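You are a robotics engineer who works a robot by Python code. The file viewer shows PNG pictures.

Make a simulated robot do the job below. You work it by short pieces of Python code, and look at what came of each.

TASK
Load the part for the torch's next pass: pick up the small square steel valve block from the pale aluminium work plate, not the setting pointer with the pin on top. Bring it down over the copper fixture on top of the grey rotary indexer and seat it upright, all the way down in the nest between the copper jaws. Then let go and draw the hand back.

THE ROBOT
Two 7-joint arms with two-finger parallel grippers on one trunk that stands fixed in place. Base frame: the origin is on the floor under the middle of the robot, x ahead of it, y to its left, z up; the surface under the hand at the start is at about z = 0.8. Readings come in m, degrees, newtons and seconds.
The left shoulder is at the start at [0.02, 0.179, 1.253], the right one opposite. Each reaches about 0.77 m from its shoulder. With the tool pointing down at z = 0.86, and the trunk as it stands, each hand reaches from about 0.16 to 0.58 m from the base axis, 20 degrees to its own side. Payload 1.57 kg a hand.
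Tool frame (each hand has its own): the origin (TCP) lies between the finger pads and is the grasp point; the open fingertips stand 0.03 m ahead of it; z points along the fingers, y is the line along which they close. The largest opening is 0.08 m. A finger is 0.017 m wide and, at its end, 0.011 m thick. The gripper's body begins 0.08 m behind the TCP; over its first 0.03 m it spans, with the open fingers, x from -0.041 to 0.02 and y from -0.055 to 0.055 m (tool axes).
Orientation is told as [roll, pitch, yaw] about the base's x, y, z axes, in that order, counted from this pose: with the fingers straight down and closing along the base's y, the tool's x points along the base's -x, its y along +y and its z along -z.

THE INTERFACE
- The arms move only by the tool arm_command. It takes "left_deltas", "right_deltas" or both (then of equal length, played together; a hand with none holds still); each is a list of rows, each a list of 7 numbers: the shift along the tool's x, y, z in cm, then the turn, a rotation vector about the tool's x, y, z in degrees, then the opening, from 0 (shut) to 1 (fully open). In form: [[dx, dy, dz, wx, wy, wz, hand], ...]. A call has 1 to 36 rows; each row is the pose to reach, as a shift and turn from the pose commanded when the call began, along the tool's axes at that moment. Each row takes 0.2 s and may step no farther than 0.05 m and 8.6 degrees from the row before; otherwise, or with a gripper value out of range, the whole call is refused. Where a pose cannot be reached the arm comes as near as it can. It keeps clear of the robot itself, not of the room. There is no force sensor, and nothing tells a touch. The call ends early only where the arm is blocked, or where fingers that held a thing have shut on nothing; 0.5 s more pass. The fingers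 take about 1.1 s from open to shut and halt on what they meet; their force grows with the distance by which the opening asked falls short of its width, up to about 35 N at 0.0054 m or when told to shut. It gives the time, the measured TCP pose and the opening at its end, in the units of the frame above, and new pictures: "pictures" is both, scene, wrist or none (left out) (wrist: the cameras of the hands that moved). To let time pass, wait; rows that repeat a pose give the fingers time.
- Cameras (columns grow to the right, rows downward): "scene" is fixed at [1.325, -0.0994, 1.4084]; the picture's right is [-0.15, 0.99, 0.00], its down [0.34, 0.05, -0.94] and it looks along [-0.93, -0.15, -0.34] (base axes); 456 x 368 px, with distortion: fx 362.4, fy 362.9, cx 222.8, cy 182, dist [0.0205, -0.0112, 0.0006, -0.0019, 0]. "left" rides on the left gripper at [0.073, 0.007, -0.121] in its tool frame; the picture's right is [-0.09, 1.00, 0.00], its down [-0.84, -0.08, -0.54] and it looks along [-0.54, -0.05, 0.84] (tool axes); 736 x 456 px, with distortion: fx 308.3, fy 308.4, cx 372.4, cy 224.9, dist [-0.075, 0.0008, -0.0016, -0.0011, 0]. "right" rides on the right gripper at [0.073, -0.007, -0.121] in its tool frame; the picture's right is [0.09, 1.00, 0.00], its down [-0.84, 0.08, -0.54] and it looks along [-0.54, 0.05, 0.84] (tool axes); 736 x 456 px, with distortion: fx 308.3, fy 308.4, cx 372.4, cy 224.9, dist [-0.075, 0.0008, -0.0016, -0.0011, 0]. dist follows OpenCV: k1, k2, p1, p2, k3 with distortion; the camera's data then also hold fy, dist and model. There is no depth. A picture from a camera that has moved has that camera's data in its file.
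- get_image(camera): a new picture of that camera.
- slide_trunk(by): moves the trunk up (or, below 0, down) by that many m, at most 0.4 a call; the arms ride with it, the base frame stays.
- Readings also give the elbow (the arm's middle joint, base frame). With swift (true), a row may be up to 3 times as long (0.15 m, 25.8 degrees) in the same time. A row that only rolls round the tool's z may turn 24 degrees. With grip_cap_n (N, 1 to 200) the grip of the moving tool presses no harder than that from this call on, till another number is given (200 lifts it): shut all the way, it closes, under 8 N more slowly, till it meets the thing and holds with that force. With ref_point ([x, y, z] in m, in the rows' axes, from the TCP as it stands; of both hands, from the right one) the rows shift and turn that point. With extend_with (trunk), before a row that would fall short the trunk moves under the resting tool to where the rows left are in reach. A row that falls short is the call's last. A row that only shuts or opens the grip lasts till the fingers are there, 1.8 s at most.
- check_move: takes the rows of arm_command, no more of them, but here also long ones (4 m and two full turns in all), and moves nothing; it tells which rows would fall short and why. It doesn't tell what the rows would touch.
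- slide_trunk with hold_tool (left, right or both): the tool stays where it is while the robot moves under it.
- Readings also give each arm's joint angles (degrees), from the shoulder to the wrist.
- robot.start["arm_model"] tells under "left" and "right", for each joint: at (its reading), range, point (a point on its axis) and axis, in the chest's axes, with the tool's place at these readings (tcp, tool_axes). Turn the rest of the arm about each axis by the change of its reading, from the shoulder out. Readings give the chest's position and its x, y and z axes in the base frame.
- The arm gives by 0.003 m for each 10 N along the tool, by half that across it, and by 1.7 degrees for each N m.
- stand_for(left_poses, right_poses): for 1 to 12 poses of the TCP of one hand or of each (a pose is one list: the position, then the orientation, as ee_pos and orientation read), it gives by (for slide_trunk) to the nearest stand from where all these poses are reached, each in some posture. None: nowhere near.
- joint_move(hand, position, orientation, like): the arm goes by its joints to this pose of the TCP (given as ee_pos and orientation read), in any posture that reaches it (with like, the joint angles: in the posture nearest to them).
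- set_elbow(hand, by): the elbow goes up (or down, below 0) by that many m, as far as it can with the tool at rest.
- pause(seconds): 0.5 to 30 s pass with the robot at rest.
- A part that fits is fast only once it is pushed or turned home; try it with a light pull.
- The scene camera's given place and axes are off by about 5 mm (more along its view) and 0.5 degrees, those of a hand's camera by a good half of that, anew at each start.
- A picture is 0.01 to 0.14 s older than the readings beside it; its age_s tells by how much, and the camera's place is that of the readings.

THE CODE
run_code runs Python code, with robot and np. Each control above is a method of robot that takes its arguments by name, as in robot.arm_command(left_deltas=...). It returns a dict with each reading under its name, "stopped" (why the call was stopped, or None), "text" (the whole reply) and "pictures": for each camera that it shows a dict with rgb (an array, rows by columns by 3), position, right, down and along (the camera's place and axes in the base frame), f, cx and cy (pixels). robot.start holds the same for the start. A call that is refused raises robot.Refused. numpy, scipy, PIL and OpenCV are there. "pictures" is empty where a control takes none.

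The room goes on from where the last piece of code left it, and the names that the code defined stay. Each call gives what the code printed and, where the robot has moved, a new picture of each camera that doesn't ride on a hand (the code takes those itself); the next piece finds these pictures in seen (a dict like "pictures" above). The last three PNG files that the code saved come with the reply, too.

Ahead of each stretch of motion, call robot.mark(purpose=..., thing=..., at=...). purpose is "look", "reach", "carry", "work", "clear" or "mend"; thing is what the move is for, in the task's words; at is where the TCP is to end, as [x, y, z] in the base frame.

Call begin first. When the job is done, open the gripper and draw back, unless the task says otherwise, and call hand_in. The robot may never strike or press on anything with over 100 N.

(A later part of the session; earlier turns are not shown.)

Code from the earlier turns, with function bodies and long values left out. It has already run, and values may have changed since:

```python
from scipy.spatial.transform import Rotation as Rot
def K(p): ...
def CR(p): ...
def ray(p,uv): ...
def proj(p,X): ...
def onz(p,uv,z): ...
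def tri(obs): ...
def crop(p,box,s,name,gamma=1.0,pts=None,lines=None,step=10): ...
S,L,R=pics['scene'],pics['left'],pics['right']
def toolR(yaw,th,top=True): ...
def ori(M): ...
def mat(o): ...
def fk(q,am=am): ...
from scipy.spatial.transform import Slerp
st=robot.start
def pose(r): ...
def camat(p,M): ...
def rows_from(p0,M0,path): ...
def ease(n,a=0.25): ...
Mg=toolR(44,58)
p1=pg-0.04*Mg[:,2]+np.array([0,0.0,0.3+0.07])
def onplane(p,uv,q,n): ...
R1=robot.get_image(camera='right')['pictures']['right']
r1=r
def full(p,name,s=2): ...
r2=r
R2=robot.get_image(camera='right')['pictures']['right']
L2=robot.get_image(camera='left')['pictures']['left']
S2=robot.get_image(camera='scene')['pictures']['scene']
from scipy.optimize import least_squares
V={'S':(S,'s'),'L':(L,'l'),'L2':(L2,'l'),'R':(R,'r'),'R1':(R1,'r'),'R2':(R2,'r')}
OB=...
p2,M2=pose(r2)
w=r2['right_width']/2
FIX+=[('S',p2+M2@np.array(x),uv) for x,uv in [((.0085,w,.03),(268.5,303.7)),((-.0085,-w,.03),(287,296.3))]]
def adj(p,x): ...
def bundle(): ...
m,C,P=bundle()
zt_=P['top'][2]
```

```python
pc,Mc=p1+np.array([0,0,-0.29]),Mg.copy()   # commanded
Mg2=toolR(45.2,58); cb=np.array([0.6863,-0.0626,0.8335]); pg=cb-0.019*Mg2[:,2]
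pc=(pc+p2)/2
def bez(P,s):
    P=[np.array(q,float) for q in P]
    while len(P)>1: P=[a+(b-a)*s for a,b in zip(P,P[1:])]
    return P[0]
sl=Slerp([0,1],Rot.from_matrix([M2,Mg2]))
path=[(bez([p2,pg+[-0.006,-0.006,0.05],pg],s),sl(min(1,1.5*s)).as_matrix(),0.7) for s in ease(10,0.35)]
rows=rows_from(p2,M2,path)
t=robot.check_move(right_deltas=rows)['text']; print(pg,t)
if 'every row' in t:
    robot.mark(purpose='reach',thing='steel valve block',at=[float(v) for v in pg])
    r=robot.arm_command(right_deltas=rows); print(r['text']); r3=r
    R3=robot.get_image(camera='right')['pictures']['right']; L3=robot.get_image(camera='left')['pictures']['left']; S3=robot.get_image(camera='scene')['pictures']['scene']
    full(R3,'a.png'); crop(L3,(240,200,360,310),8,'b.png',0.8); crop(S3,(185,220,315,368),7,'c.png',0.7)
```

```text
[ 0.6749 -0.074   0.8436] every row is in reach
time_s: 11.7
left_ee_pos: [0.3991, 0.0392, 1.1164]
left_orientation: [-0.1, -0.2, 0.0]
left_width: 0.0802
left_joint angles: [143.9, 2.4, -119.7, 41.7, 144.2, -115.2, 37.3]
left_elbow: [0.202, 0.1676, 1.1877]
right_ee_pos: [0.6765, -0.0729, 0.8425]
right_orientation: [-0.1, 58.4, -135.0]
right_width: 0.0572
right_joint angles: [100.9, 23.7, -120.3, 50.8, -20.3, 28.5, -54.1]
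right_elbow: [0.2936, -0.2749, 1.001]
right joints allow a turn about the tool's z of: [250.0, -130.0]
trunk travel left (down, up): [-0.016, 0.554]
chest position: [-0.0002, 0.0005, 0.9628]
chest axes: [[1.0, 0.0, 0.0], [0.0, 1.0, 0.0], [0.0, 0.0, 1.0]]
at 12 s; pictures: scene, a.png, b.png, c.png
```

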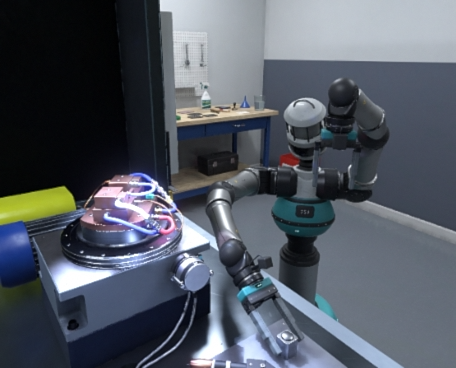

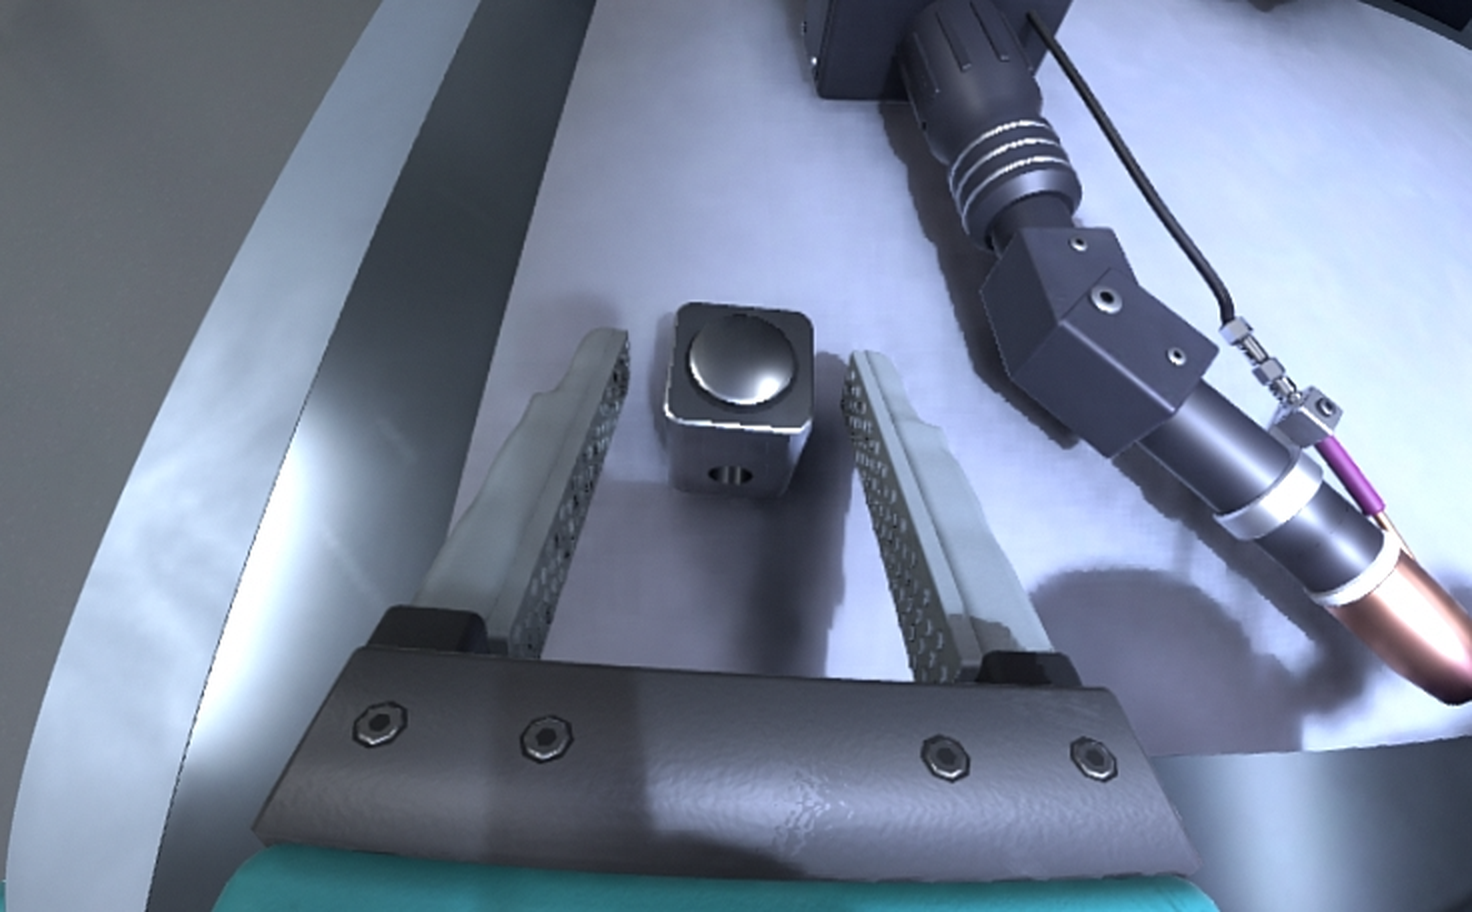

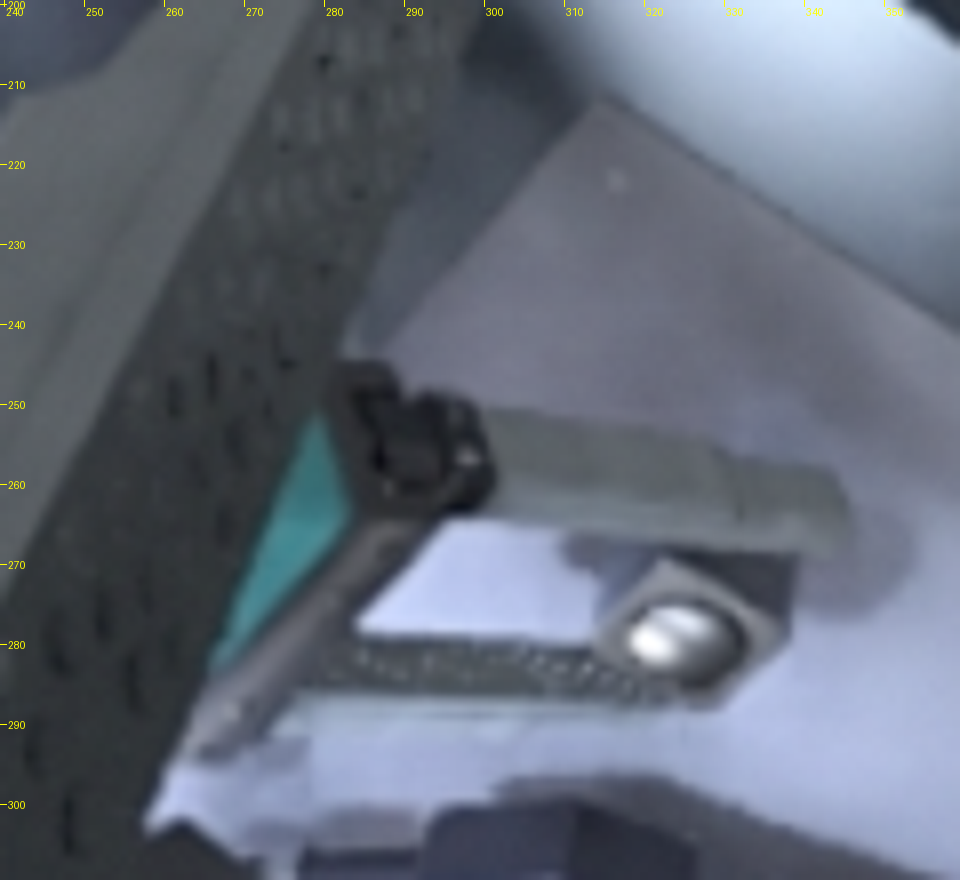

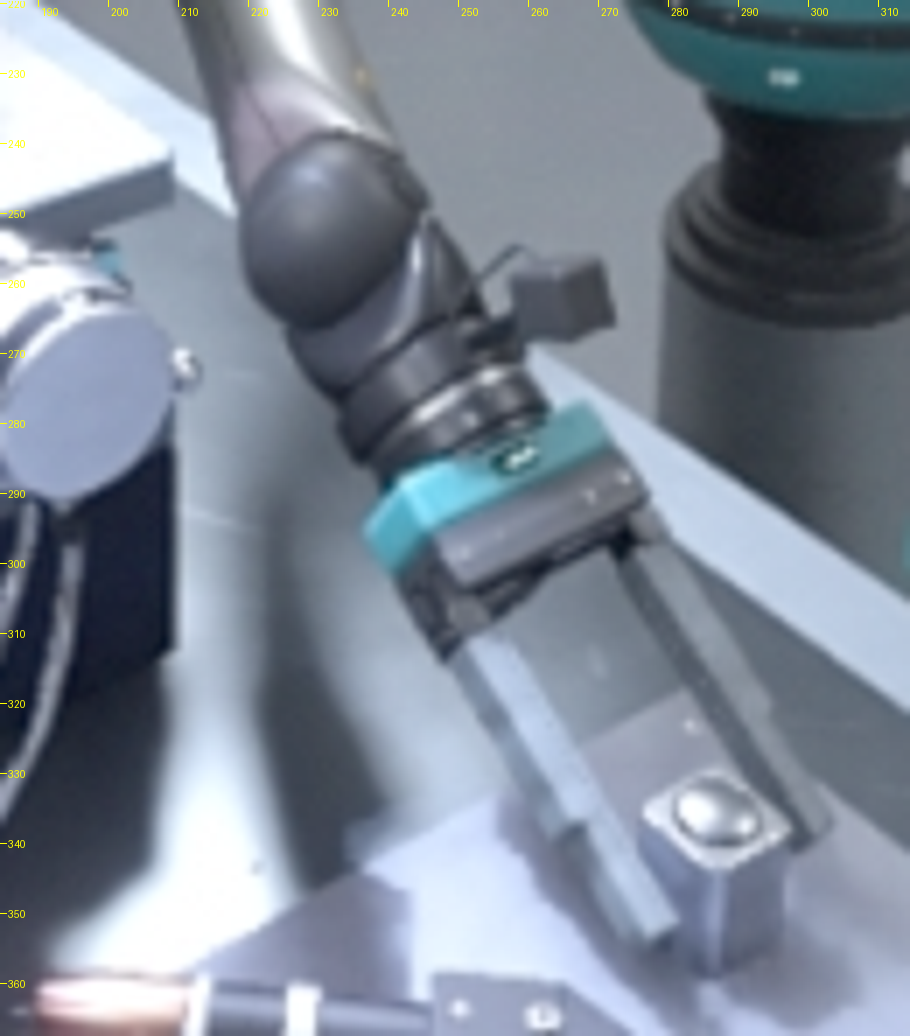

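```python
robot.mark(purpose='reach',thing='steel valve block',at=[float(v) for v in pg])
r=robot.arm_command(right_deltas=[[0,0,0,0,0,0,0]]); print(r['text']); r4=r
R4=robot.get_image(camera='right')['pictures']['right']
p4,M4=pose(r4)
def box(c,yaw,a,b,z0,z1):
    y=np.radians(yaw);h=np.array([np.cos(y),np.sin(y),0]);l=np.array([-h[1],h[0],0])
    return [np.array([[c[0],c[1],z]+h*a/2*i+l*b/2*j for i,j in [(-1,-1),(-1,1),(1,1),(1,-1),(-1,-1)]]) for z in (z0,z1)]
BX=box(cb,45.2,.033,.033,.8005,.8427)
crop(R3,(300,135,440,260),8,'a.png',0.8,lines=[proj(adj(R3,m['r']),b) for b in BX])
crop(R4,(300,135,440,260),8,'b.png',0.8,lines=[proj(adj(R4,m['r']),b) for b in BX])
```

```text
time_s: 12.4
left_ee_pos: [0.3991, 0.0391, 1.1163]
left_orientation: [-0.1, -0.2, 0.0]
left_width: 0.0802
left_joint angles: [143.9, 2.4, -119.7, 41.7, 144.2, -115.2, 37.3]
left_elbow: [0.202, 0.1676, 1.1877]
right_ee_pos: [0.6765, -0.0725, 0.8426]
right_orientation: [-0.1, 58.4, -135.0]
right_width: 0.0339
right_joint angles: [100.9, 23.7, -120.3, 50.9, -20.4, 28.5, -54.1]
right_elbow: [0.2936, -0.2749, 1.001]
right joints allow a turn about the tool's z of: [250.0, -130.0]
trunk travel left (down, up): [-0.016, 0.554]
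chest position: [-0.0002, 0.0005, 0.9628]
chest axes: [[1.0, 0.0, 0.0], [0.0, 1.0, 0.0], [0.0, 0.0, 1.0]]
at 12 s; pictures: scene, a.png, b.png
```

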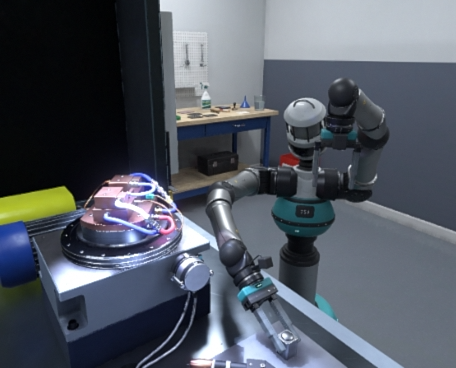

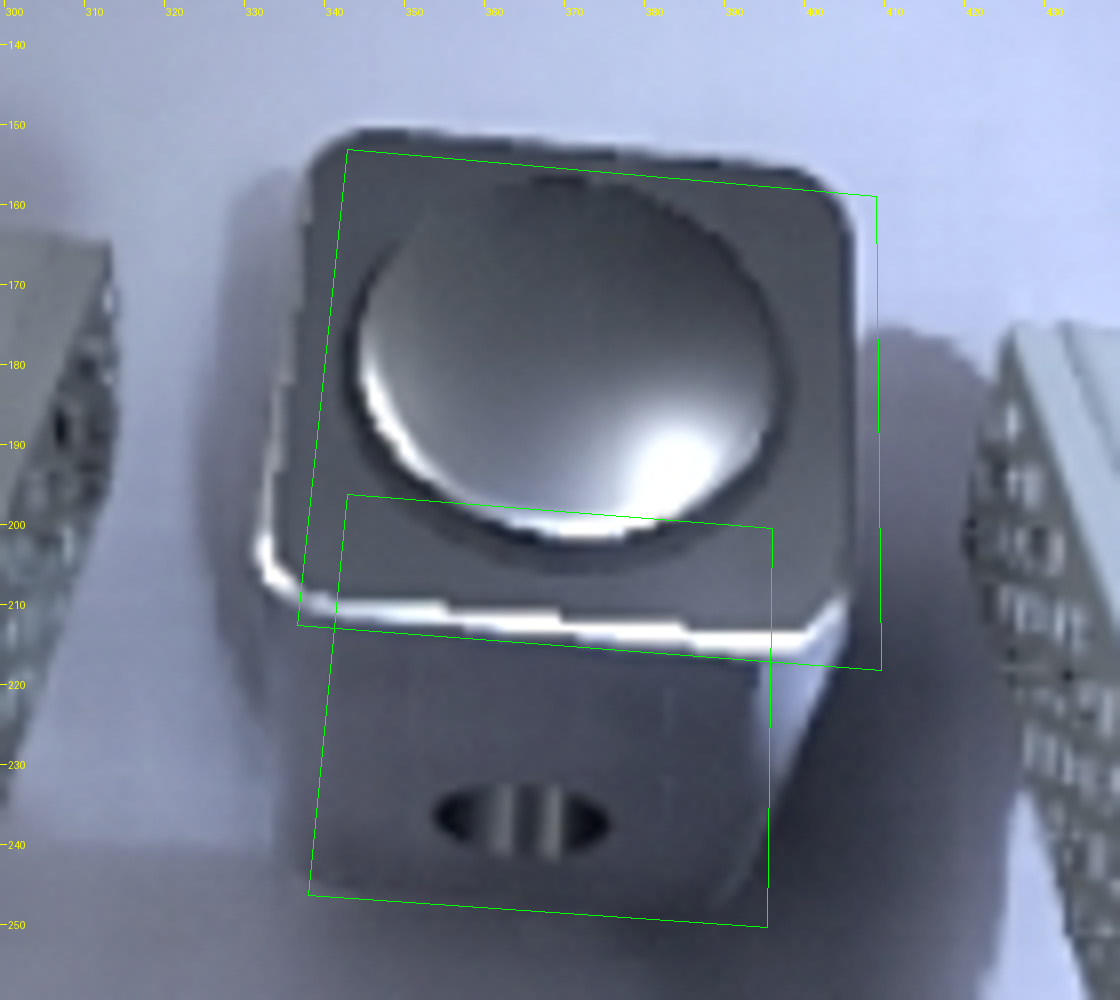

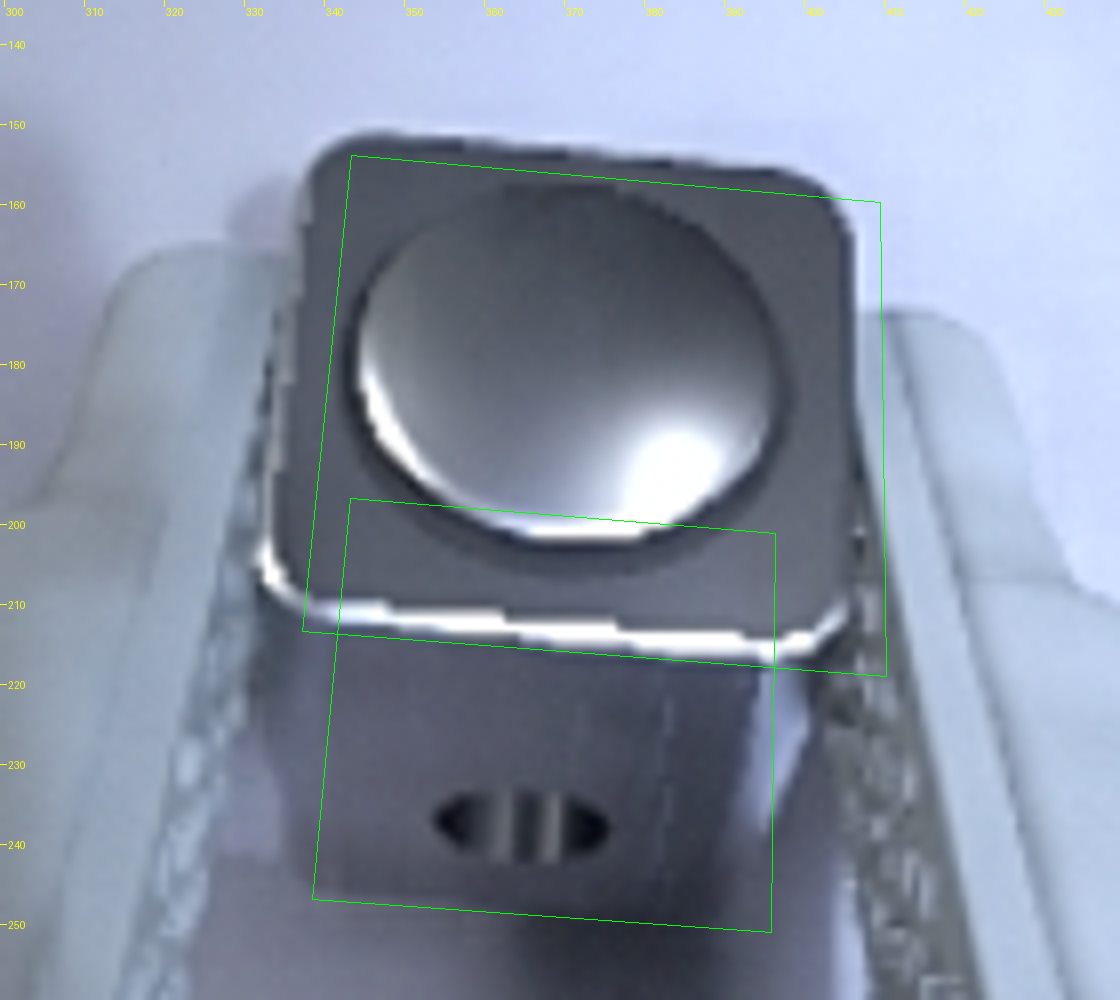

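```python
robot.mark(purpose='carry',thing='steel valve block',at=[0.584,-0.462,1.153])
r=robot.slide_trunk(by=0.36); print(r['text']); r5=r
p5,M5=pose(r5)
nest=np.array([0.598,-0.46,1.111])
Rz=lambda a:Rot.from_euler('z',a,degrees=True).as_matrix()
Mn=Rz(8.0-45.0)@M4
p6=np.array([0.590,-0.370,1.222])
sl=Slerp([0,1],Rot.from_matrix([M5,Mn]))
path=[(bez([p5,(p5+p6)/2+[0,0,0.02],p6],s),sl(s).as_matrix(),0) for s in ease(16,0.35)]
rows=rows_from(p5,M5,path)
t=robot.check_move(right_deltas=rows)['text']; print(t)
if 'every row' in t and r5['right_width']>0.03:
    r=robot.arm_command(right_deltas=rows); print(r['text']); r6=r
R6=robot.get_image(camera='right')['pictures']['right']; L6=robot.get_image(camera='left')['pictures']['left']; S6=robot.get_image(camera='scene')['pictures']['scene']
full(R6,'a.png'); full(L6,'b.png'); crop(S6,(55,60,215,240),6,'c.png',0.9)
```

```text
time_s: 17.4
left_ee_pos: [0.3999, 0.0393, 1.4752]
left_orientation: [-0.1, -0.2, 0.0]
left_width: 0.0802
left_joint angles: [144.2, 2.5, -120.3, 42.1, 144.7, -115.0, 37.2]
left_elbow: [0.2021, 0.1673, 1.551]
right_ee_pos: [0.6756, -0.0727, 1.2009]
right_orientation: [-0.1, 58.3, -135.0]
right_width: 0.0339
right_joint angles: [101.2, 23.4, -121.2, 50.8, -19.1, 28.4, -54.7]
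right_elbow: [0.2946, -0.2725, 1.3621]
trunk travel left (down, up): [-0.376, 0.194]
chest position: [-0.0005, 0.0019, 1.3216]
chest axes: [[1.0, 0.0, -0.0003], [0.0, 1.0, -0.0001], [0.0003, 0.0001, 1.0]]
every row is in reach
time_s: 21.1
left_ee_pos: [0.4005, 0.0383, 1.4754]
left_orientation: [-0.1, -0.2, 0.0]
left_width: 0.0802
left_joint angles: [144.1, 2.4, -120.2, 41.8, 144.7, -115.1, 37.1]
left_elbow: [0.2032, 0.1669, 1.552]
right_ee_pos: [0.5884, -0.3713, 1.2238]
right_orientation: [-0.2, 58.2, -172.2]
right_width: 0.0339
right_joint angles: [128.7, 62.4, -143.1, 86.2, -86.9, 16.7, 17.8]
right_elbow: [0.1497, -0.4291, 1.3964]
right joints allow a turn about the tool's z of: [150.0, -190.0]
trunk travel left (down, up): [-0.376, 0.194]
chest position: [-0.0005, 0.0015, 1.3218]
chest axes: [[1.0, 0.0, -0.0003], [0.0, 1.0, 0.0002], [0.0003, -0.0002, 1.0]]
at 21 s; pictures: scene, a.png, b.png, c.png
```

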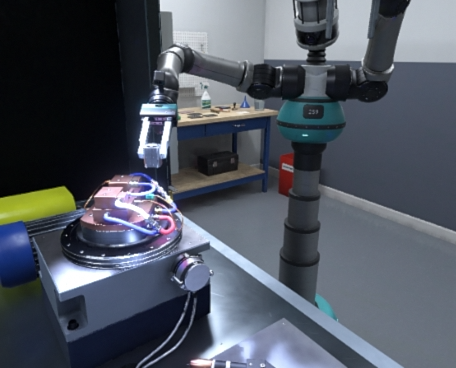

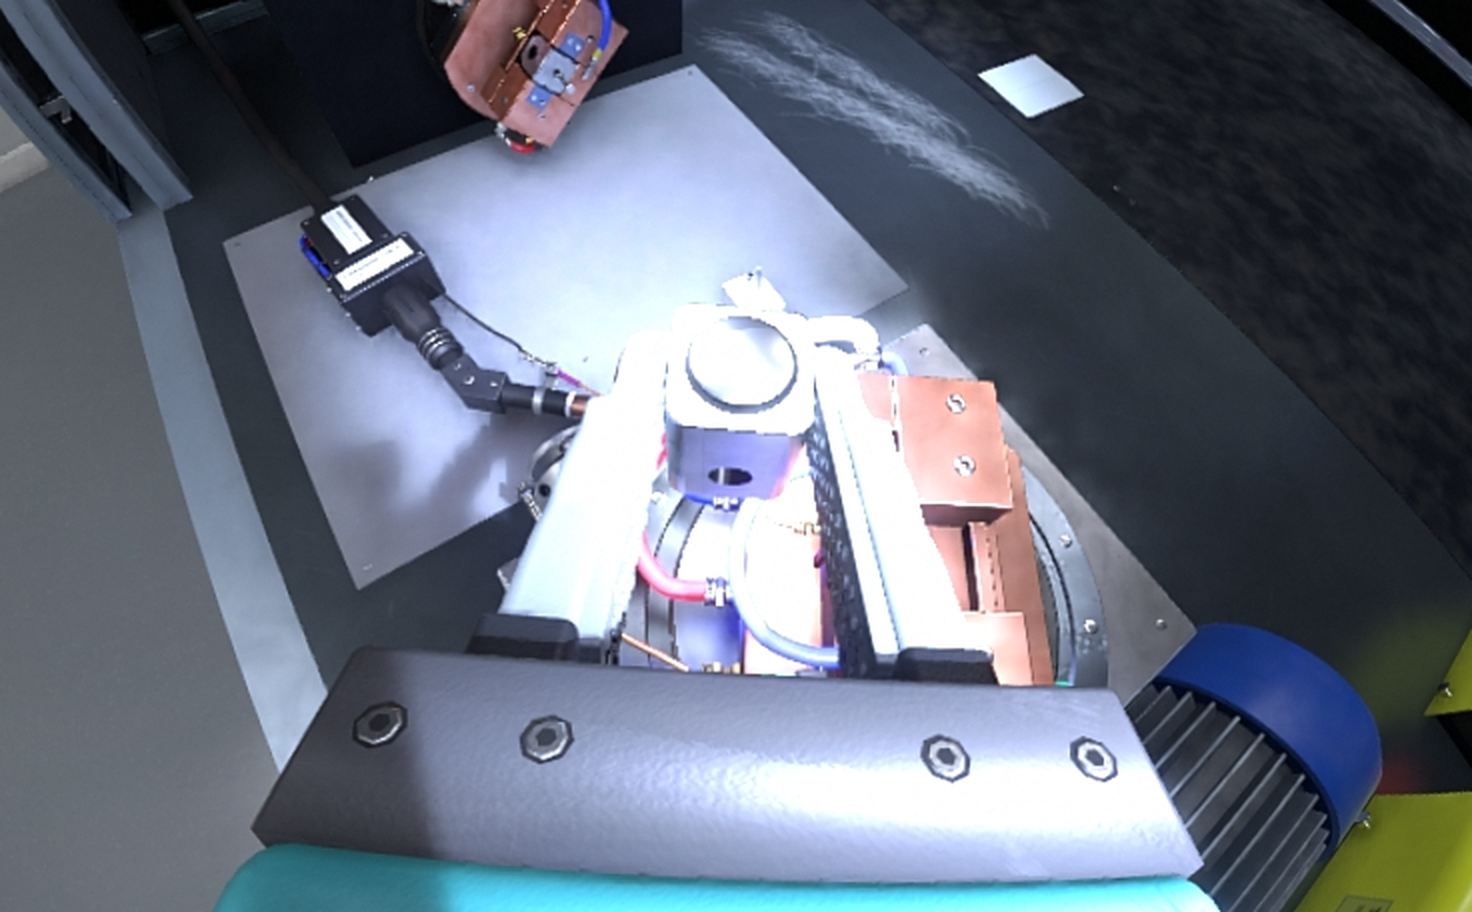

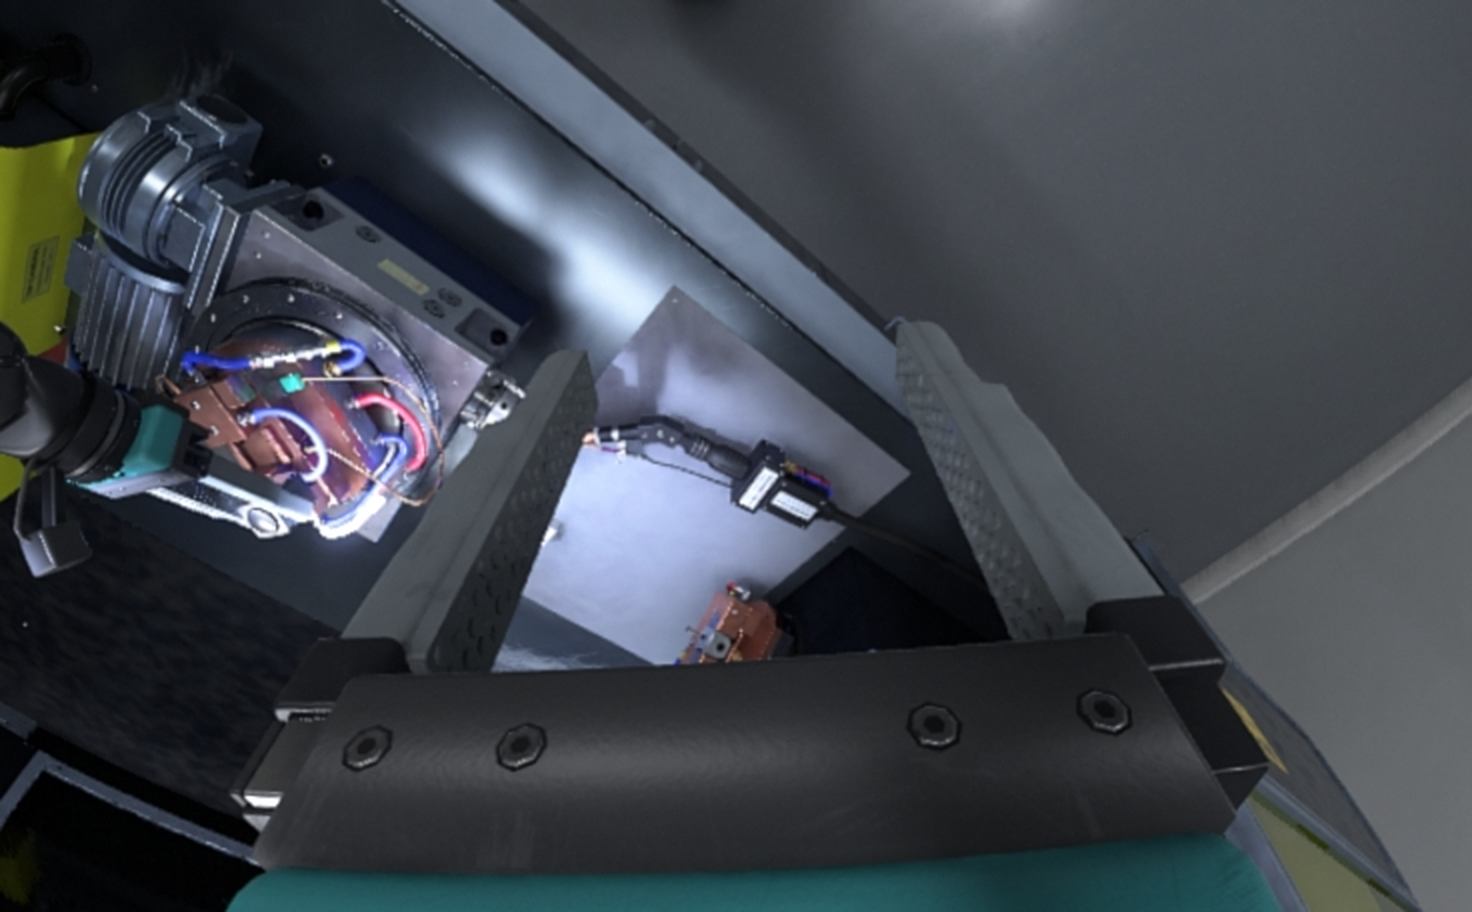

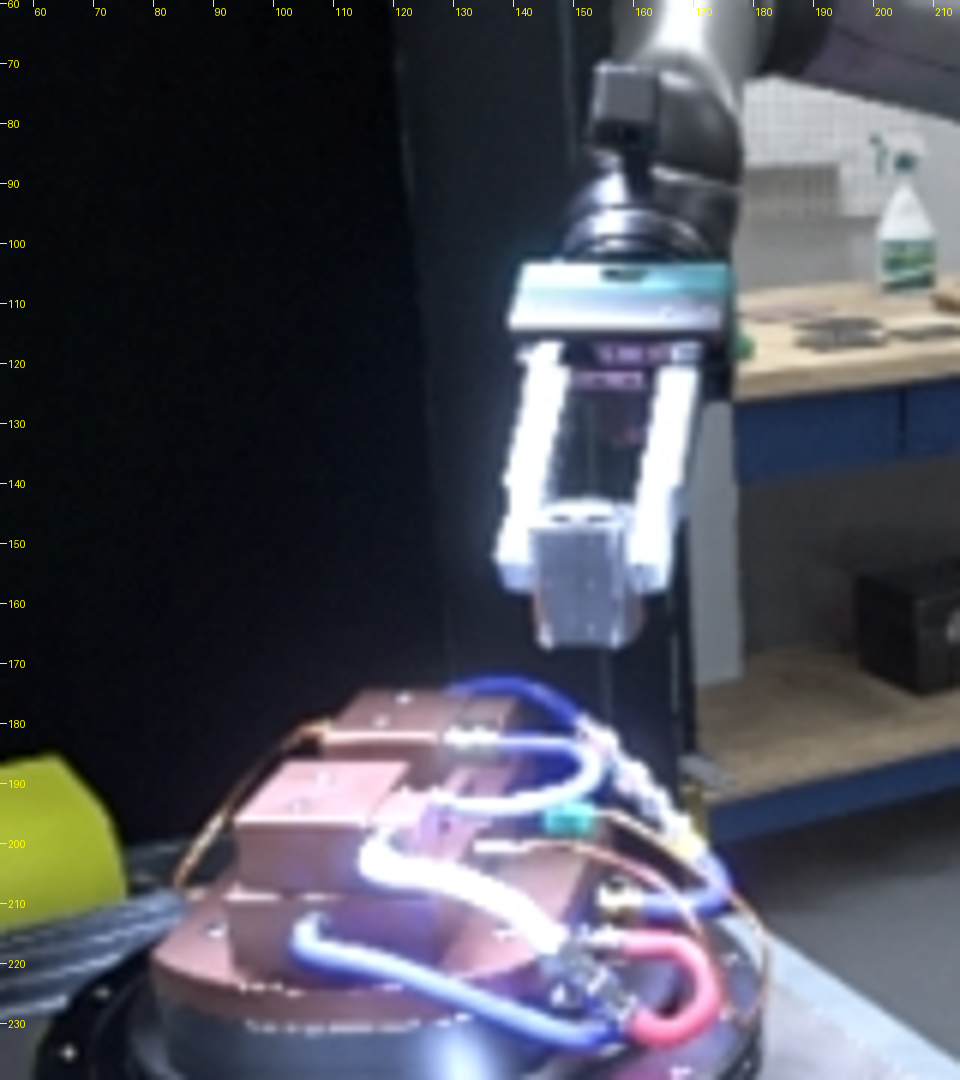

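```python
crop(R6,(425,175,545,345),7,'a.png',1.6)
crop(R6,(450,240,530,320),13,'b.png',1.6)
crop(R6,(300,135,440,260),8,'c.png',1.6,lines=[proj(adj(R4,m['r']),b) for b in BX])
```

```text
at 21 s; pictures: a.png, b.png, c.png
```

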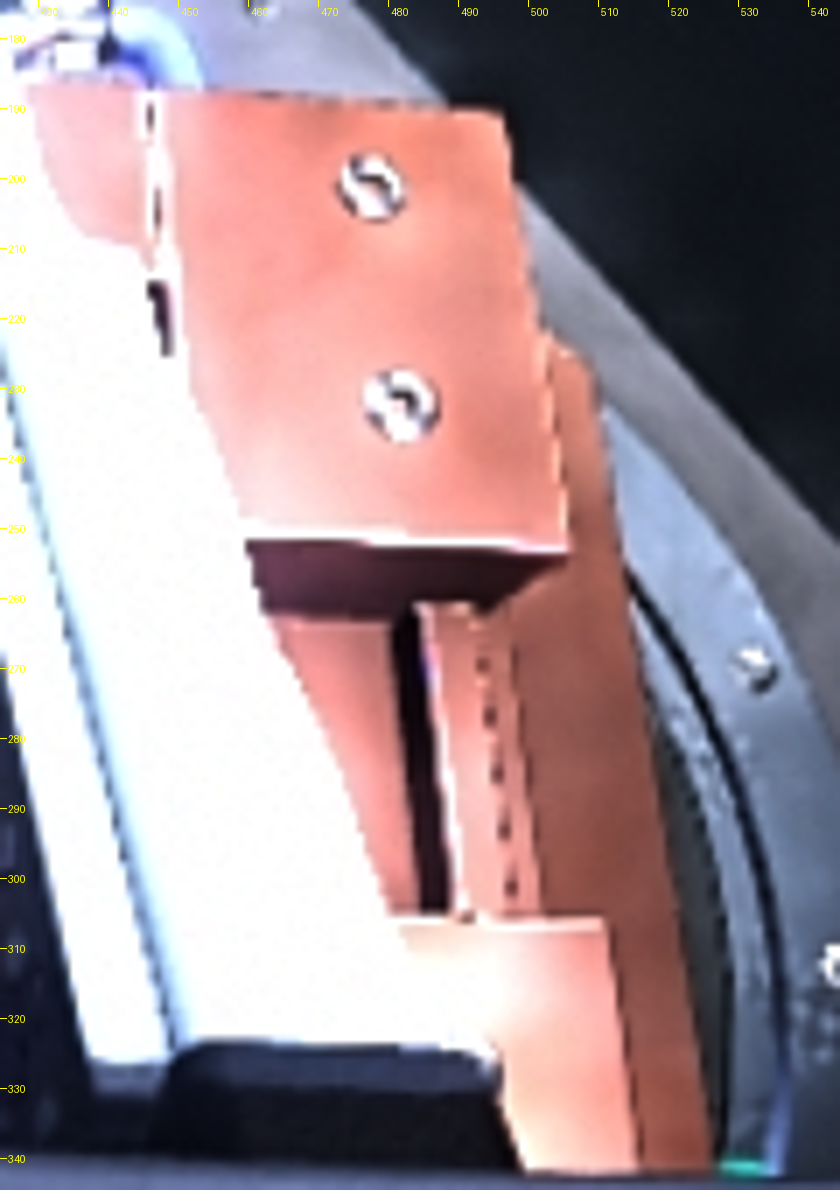

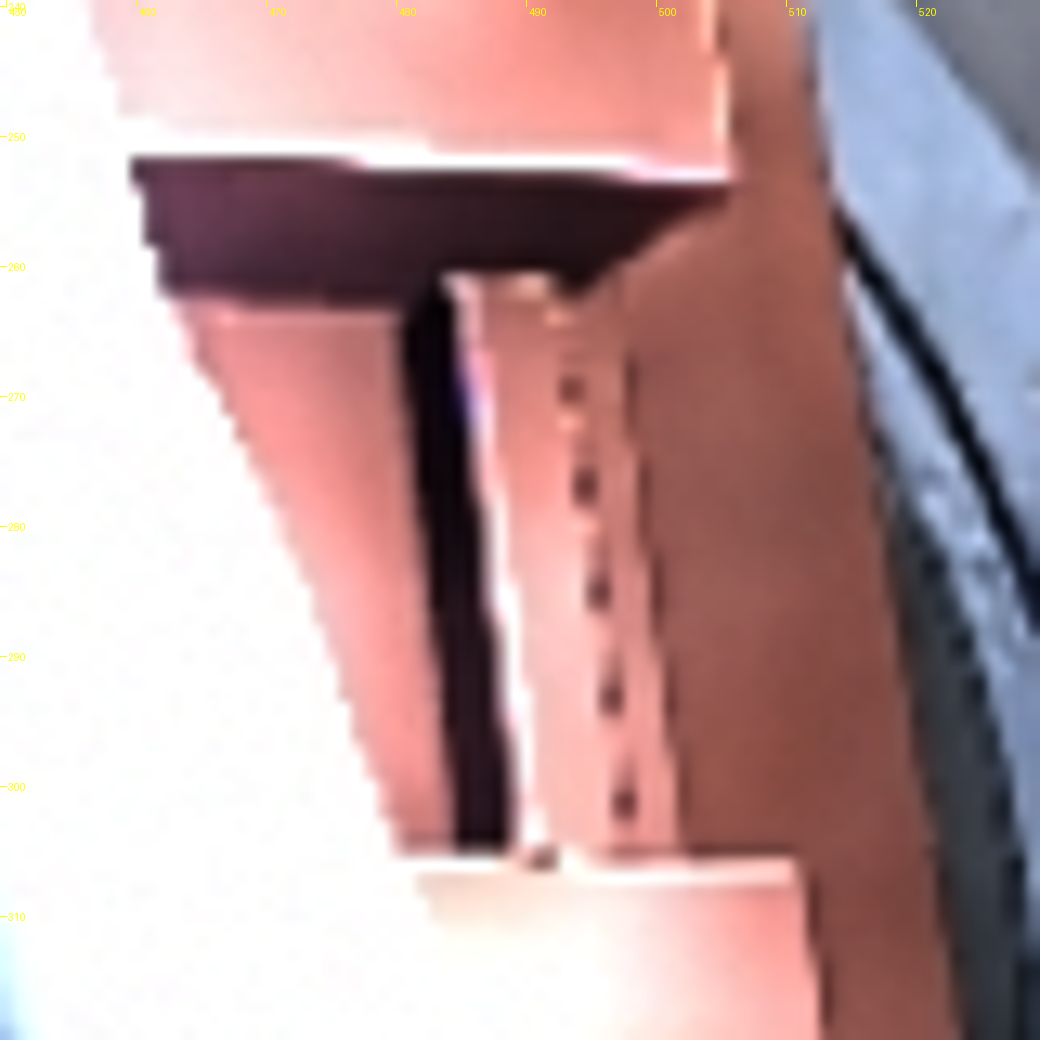

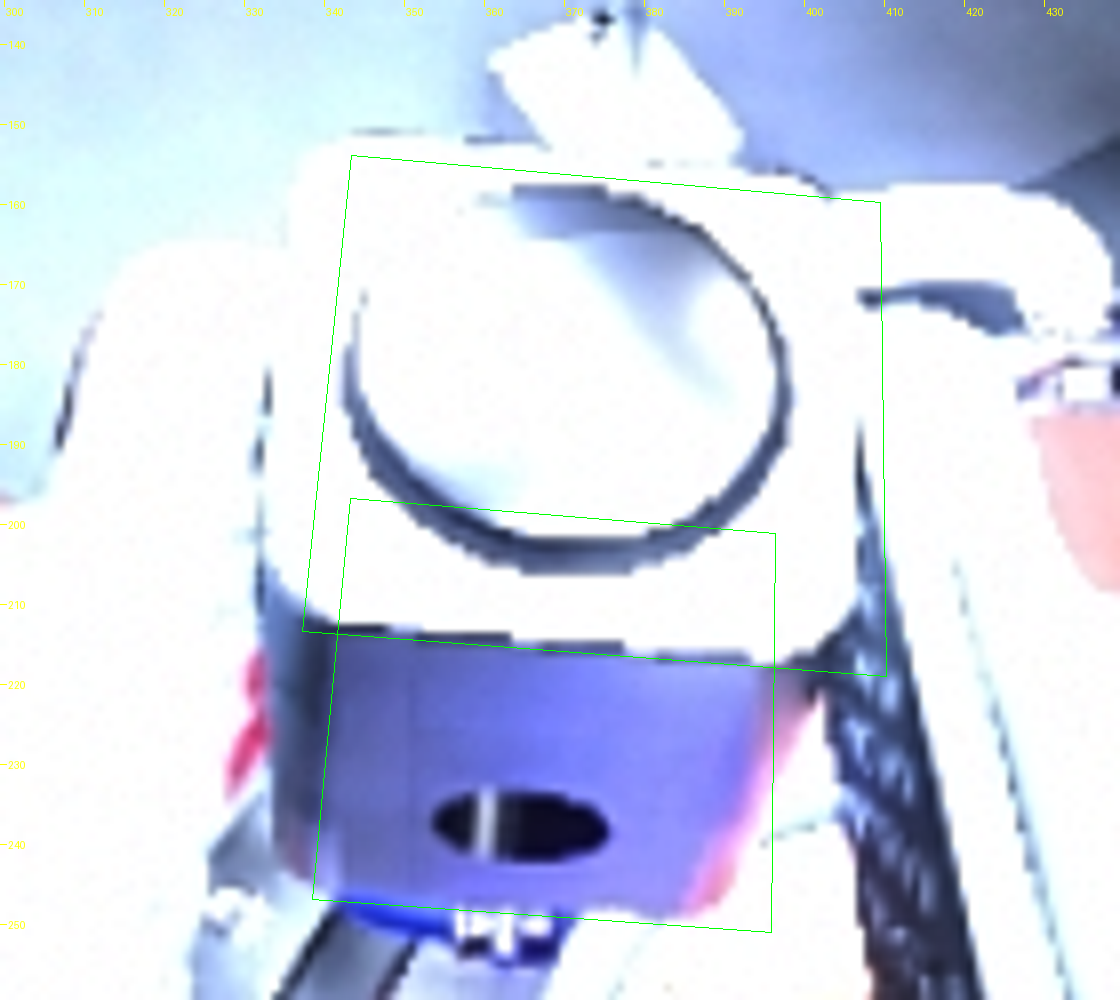

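```python
V['R6']=(R6,'r');V['R3']=(R3,'r')
for k,uv in {'s3':(481.9,232.2),'s4':(477.6,201.2),'B--':(505.7,253),'B+-':(496.7,190.6),'A+-':(510.8,306),'t1':(233.3,189.3),'t2':(246.8,191.8),'pcorner':(179.3,294.8),'pscrew':(183.3,283.3)}.items(): OB[k]['R6']=uv
for k,uv in {'t1':(552.3,148.7),'t2':(587.8,177.8),'t3':(538.8,121.8),'top':(370,182)}.items(): OB[k]['R3']=uv
m,C,P=bundle()
for k in m: print(k,m[k][:3]*1000,np.degrees(m[k][3:]))
for k in P: print(k,P[k])
for nm,c6 in [('fit',C['R6']),('mount',adj(R6,m['r']))]:
    zB=(P['B--'][2]+P['B+-'][2])/2; zA=P['A+-'][2]
    b0=onz(c6,(505.7,253.5),zB);b1=onz(c6,(460,251.3),zB);b2=onz(c6,(496.7,190.6),zB);b3=onz(c6,(446.5,187.3),zB);a0=onz(c6,(510.8,305.6),zA);a1=onz(c6,(480,305.2),zA)
    ang=lambda d:np.degrees(np.arctan2(d[1],d[0]))%90
    print(nm,b0,a0,'angles',ang(b1-b0),ang(b2-b0),ang(b3-b2),ang(a1-a0),ang(b2-a0),ang(P['s4']-P['s1']),'width',np.linalg.norm(b3-b2))
    y=np.radians(8.3);n=np.array([np.cos(y),np.sin(y),0]);e=np.array([-n[1],n[0],0])
    print('gap',(b0-a0)@n,(b0-a0)@e)
    for uv in [(480.3,263.7),(483.8,260.7),(492,261),(493,263.5)]:
        X=onplane(c6,uv,b0,n); print(uv,(X-b0)@e,X[2]-zB)
    X=onplane(c6,(493,263.5),b0,e);print((X-b0)@n,X[2]-zB)
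    print('screws',[(P[k]-b0)@e for k in ['s1','s2','s3','s4']])
```

```text
rms 0.5084958664201128 max 1.6508553283305976
s [-0.5652 -4.4226  1.9443] [ 0.4323 -0.0804  0.0257]
l [ 2.4091 -0.5584 -0.3742] [-0.0098  0.368  -0.2587]
r [-0.1784  0.6309  2.0543] [-0.4004  0.4076  0.0181]
s1 [ 0.5354 -0.4716  1.1333]
s2 [ 0.5633 -0.4684  1.1327]
s3 [ 0.6348 -0.458   1.1365]
s4 [ 0.6623 -0.4535  1.1366]
B-- [ 0.6217 -0.4778  1.1361]
B-+ [ 0.6154 -0.4339  1.1358]
B+- [ 0.677  -0.4696  1.1362]
A+- [ 0.5823 -0.4835  1.1326]
A++ [ 0.5749 -0.4404  1.1323]
yellow [ 0.5184 -0.3607  1.0696]
corner [ 0.5832 -0.2492  0.9984]
pcorner [ 0.575  -0.0667  0.7996]
pscrew [ 0.5953 -0.0674  0.8011]
top [ 0.6858 -0.0617  0.8427]
t1 [ 0.7726 -0.1096  0.848 ]
t2 [ 0.7736 -0.1329  0.8472]
t3 [ 0.7846 -0.0936  0.8468]
fit [ 0.6212 -0.4776  1.1361] [ 0.5826 -0.4835  1.1326] angles 9.090792069946417 7.855713658303849 9.594577183786882 9.655311423293952 8.248949444259214 8.146660927607162 width 0.04381830389415837
gap 0.039044522402329966 0.00035129855750750777
(480.3, 263.7) 0.009178120416261447 -0.027098444128770938
(483.8, 260.7) 0.00949365965344155 -0.019139688110659137
(492, 261) 0.0026026005765614787 -0.01871390923014049
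(493, 263.5) -0.001031745957228928 -0.02474932392386542
-0.0007198637498134045 -0.022694185571255687
screws [np.float64(0.018267803568173726), np.float64(0.017393179555804494), np.float64(0.017434008866291168), np.float64(0.017924647301358284)]
mount [ 0.6216 -0.4772  1.1361] [ 0.583  -0.4832  1.1326] angles 9.122191551323226 7.864173065030124 9.629428764395357 9.684351252022509 8.258509111518219 8.146660927607162 width 0.043804893809583995
gap 0.039025367338979995 0.00035884486828882
(480.3, 263.7) 0.009182123426129353 -0.027053501192681573
(483.8, 260.7) 0.009493009864628107 -0.019113221200448338
(492, 261) 0.002610401053034145 -0.018678061443444305
(493, 263.5) -0.0010154950203788932 -0.024694153297526666
-0.0007100848956584134 -0.022672193175960365
screws [np.float64(0.01799471098652019), np.float64(0.017120086974150957), np.float64(0.017160916284637628), np.float64(0.017651554719704747)]
at 21 s; pictures: none, as the robot has not moved
```

```python
y=np.radians(8.5);n=np.array([np.cos(y),np.sin(y),0]);e=np.array([-n[1],n[0],0])
b0=np.array([0.6215,-0.4776,1.1361])
for zl in [1.117,1.119]:
  for v,uvs in [('R6',[(483.8,260.7),(489.2,304),(492,261)]),('L',[(91.3,242),(102.7,257.2),(106,236),(116.5,251.5),(108.8,235),(121.8,252.5)]),('R',[(263.5,266.5),(269.8,285),(267.5,266),(274.5,285)])]:
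    print(zl,v,[(round(1000*(onz(C[v],uv,zl)-b0)@n,1).item(),round(1000*(onz(C[v],uv,zl)-b0)@e,1).item()) for uv in uvs])
nest=b0-0.0195*n+0.0285*e; nest[2]=1.110; print(nest)
NB=box(nest,8.5,.039,.038,1.110,1.118)
crop(L,(70,220,140,280),14,'a.png',0.8,lines=[proj(C['L'],b) for b in NB])
crop(R,(225,245,295,310),14,'b.png',1.8,lines=[proj(C['R'],b) for b in NB])
crop(R6,(390,230,530,330),8,'c.png',1.6,lines=[proj(C['R6'],b) for b in NB])
```

```text
1.117 R6 [(-0.2, 9.6), (-35.5, 9.1), (-0.1, 2.5)]
1.117 L [(-33.3, 10.3), (1.2, 7.9), (-37.9, 49.2), (-4.1, 45.6), (-38.4, 56.1), (0.1, 54.5)]
1.117 R [(-37.3, 48.6), (-0.9, 48.9), (-38.0, 54.6), (-0.6, 56.0)]
1.119 R6 [(-1.0, 10.5), (-35.9, 10.0), (-0.8, 3.5)]
1.119 L [(-34.2, 13.0), (0.1, 10.6), (-38.7, 51.7), (-5.1, 48.1), (-39.3, 58.6), (-0.9, 57.0)]
1.119 R [(-39.0, 49.6), (-2.8, 49.9), (-39.7, 55.6), (-2.5, 57.0)]
[ 0.598  -0.4523  1.11  ]
at 21 s; pictures: a.png, b.png, c.png
```

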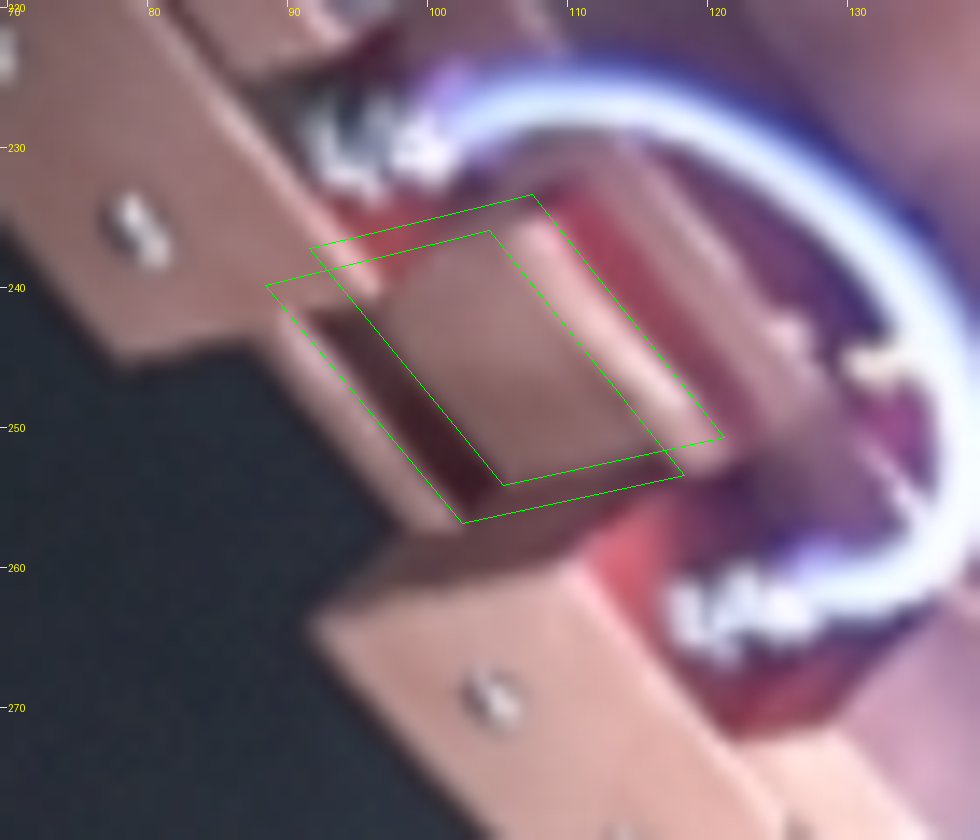

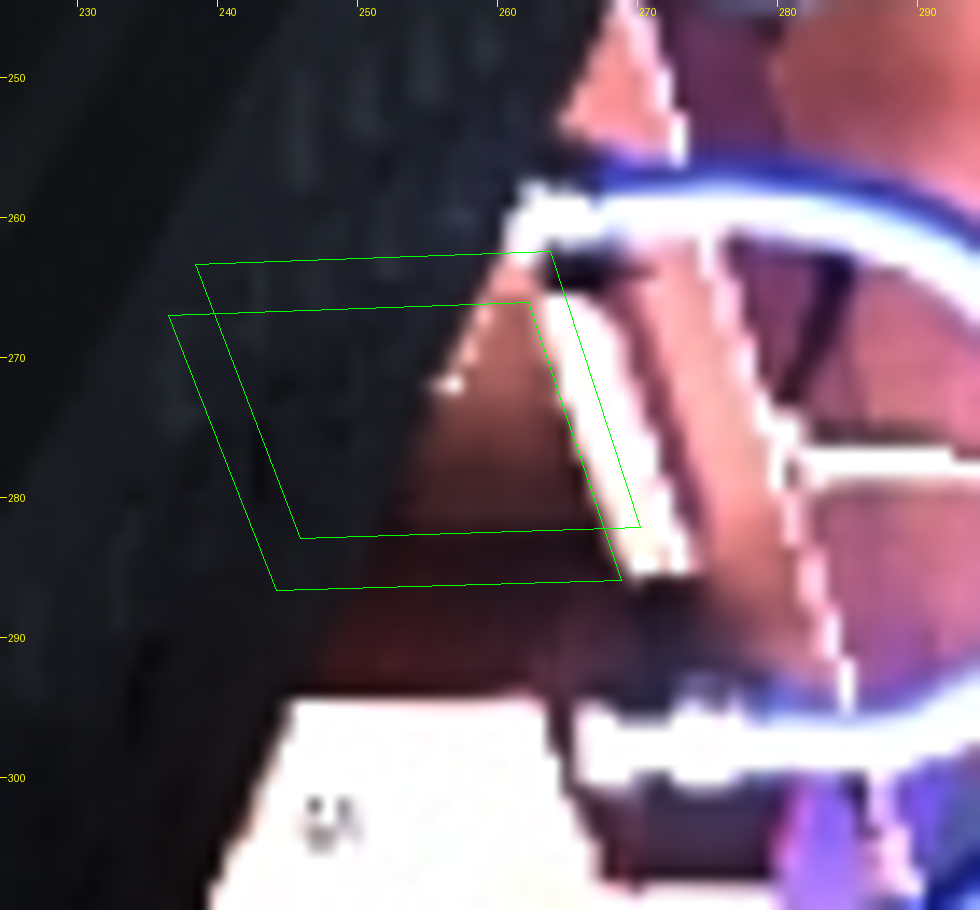

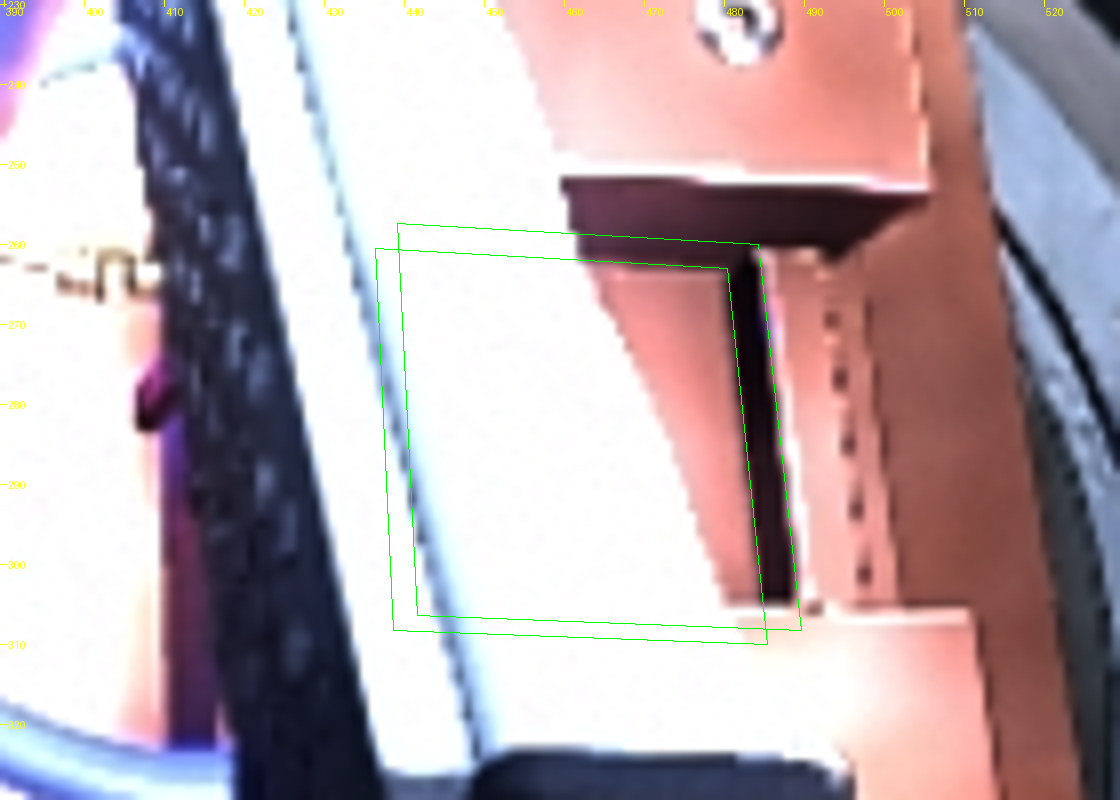

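```python
print('post',onz(S,(166,205),0.79),onz(S,(130,200),0.79))
c4=adj(R4,m['r'])
y4=np.radians(45.2);h4=np.array([np.cos(y4),np.sin(y4),0]);l4=np.array([-h4[1],h4[0],0])
zt_=0.842
far=np.mean([onz(c4,uv,zt_)@h4 for uv in [(347,150.8),(396,155.3)]]);near=np.mean([onz(c4,uv,zt_)@h4 for uv in [(342,212.5),(394,216.8)]])
lf=np.mean([onz(c4,uv,zt_)@l4 for uv in [(336.7,160),(331.3,203)]]);rt=np.mean([onz(c4,uv,zt_)@l4 for uv in [(406.3,166),(406.5,205)]])
print(far-near,lf-rt)
cbw=h4*(far+near)/2+l4*(lf+rt)/2
print('bottom',onplane(c4,(383,249.3),h4*near,h4),onplane(c4,(345,246.3),h4*near,h4))
cbw[2]=0.8005
bt=M4.T@(cbw-p4); print(cbw,bt)
nest=np.array([0.5979,-0.4516,1.1095])
Mn=Rz(8.5-45.1)@M4
pseat=nest-Mn@bt; print(pseat,ori(Mn))
p6m,M6=pose(r6)
p7=pseat+[0,0,0.038]
sl=Slerp([0,1],Rot.from_matrix([M6,Mn]))
path=[(bez([p6m,p7+[0,0.005,0.03],p7],s),sl(s).as_matrix(),0) for s in ease(9,0.4)]
rows=rows_from(p6m,M6,path)
print(robot.check_move(right_deltas=rows+rows_from(p6m,M6,[(pseat,Mn,0)]))['text'])
```

```text
post [-0.0433 -0.5587  0.79  ] [-0.0723 -0.7317  0.79  ]
0.034827982082820896 0.03464481465474911
bottom [ 0.6818 -0.0804  0.7994] [ 0.6661 -0.0649  0.7999]
[ 0.686  -0.06    0.8005] [-0.0277 -0.0021  0.0353]
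[ 0.5828 -0.456   1.1516] [  -0.1   58.4 -171.6]
Traceback (most recent call last):
  File "code21", line 19, in <module>
    path=[(bez([p6m,p7+[0,0.005,0.03],p7],s),sl(s).as_matrix(),0) for s in ease(9,0.4)]
                                             ~~^^^
ValueError: Interpolation times must be within the range [0, 1], both inclusive.
at 21 s; pictures: none, as the robot has not moved
```

```python
def ease(n,a=0.25):
    t=(np.arange(n)+.5)/n; v=np.minimum(1,np.minimum(t,1-t)/a); return np.clip(np.cumsum(v)/v.sum(),0,1)
for nm,rr,pp in [('0',st,R),('1',r1,R1),('1b',r1,r1['pictures']['right']),('2',r2,R2),('3',r3,R3),('4',r4,R4),('6',r6,R6)]:
    p,M=pose(rr); print(nm,M.T@(pp['position']-p),(M.T@CR(pp)).T.ravel())
g=robot.get_image(camera='right'); print(g['text'],g.keys(),g['pictures']['right']['position'],R6['position'])
```

```text
0 [ 0.0724 -0.0065 -0.1222] [ 0.0917  0.9958 -0.0017 -0.838   0.0762 -0.5404 -0.538   0.051   0.8414]
1 [ 0.0737 -0.0071 -0.1222] [ 0.0909  0.9959 -0.0002 -0.8367  0.0762 -0.5423 -0.54    0.0495  0.8402]
1b [ 0.0737 -0.0071 -0.1222] [ 0.0909  0.9959 -0.0002 -0.8367  0.0762 -0.5423 -0.54    0.0495  0.8402]
2 [ 0.0729 -0.0055 -0.1209] [ 0.0919  0.9958 -0.001  -0.8365  0.0767 -0.5426 -0.5402  0.0507  0.84  ]
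3 [ 0.0728 -0.0081 -0.1219] [ 0.0922  0.9957  0.0006 -0.8357  0.0776 -0.5436 -0.5414  0.0496  0.8393]
4 [ 0.0728 -0.0081 -0.122 ] [ 0.0923  0.9957  0.0002 -0.836   0.0776 -0.5433 -0.541   0.05    0.8396]
6 [ 0.072  -0.0075 -0.1217] [ 0.093   0.9957 -0.001  -0.837   0.0777 -0.5416 -0.5392  0.0512  0.8406]
taken dict_keys(['stopped', 'text', 'taken', 'pictures']) [ 0.5225 -0.3732  1.3491] [ 0.5225 -0.3732  1.3491]
at 21 s; pictures: none, as the robot has not moved
```

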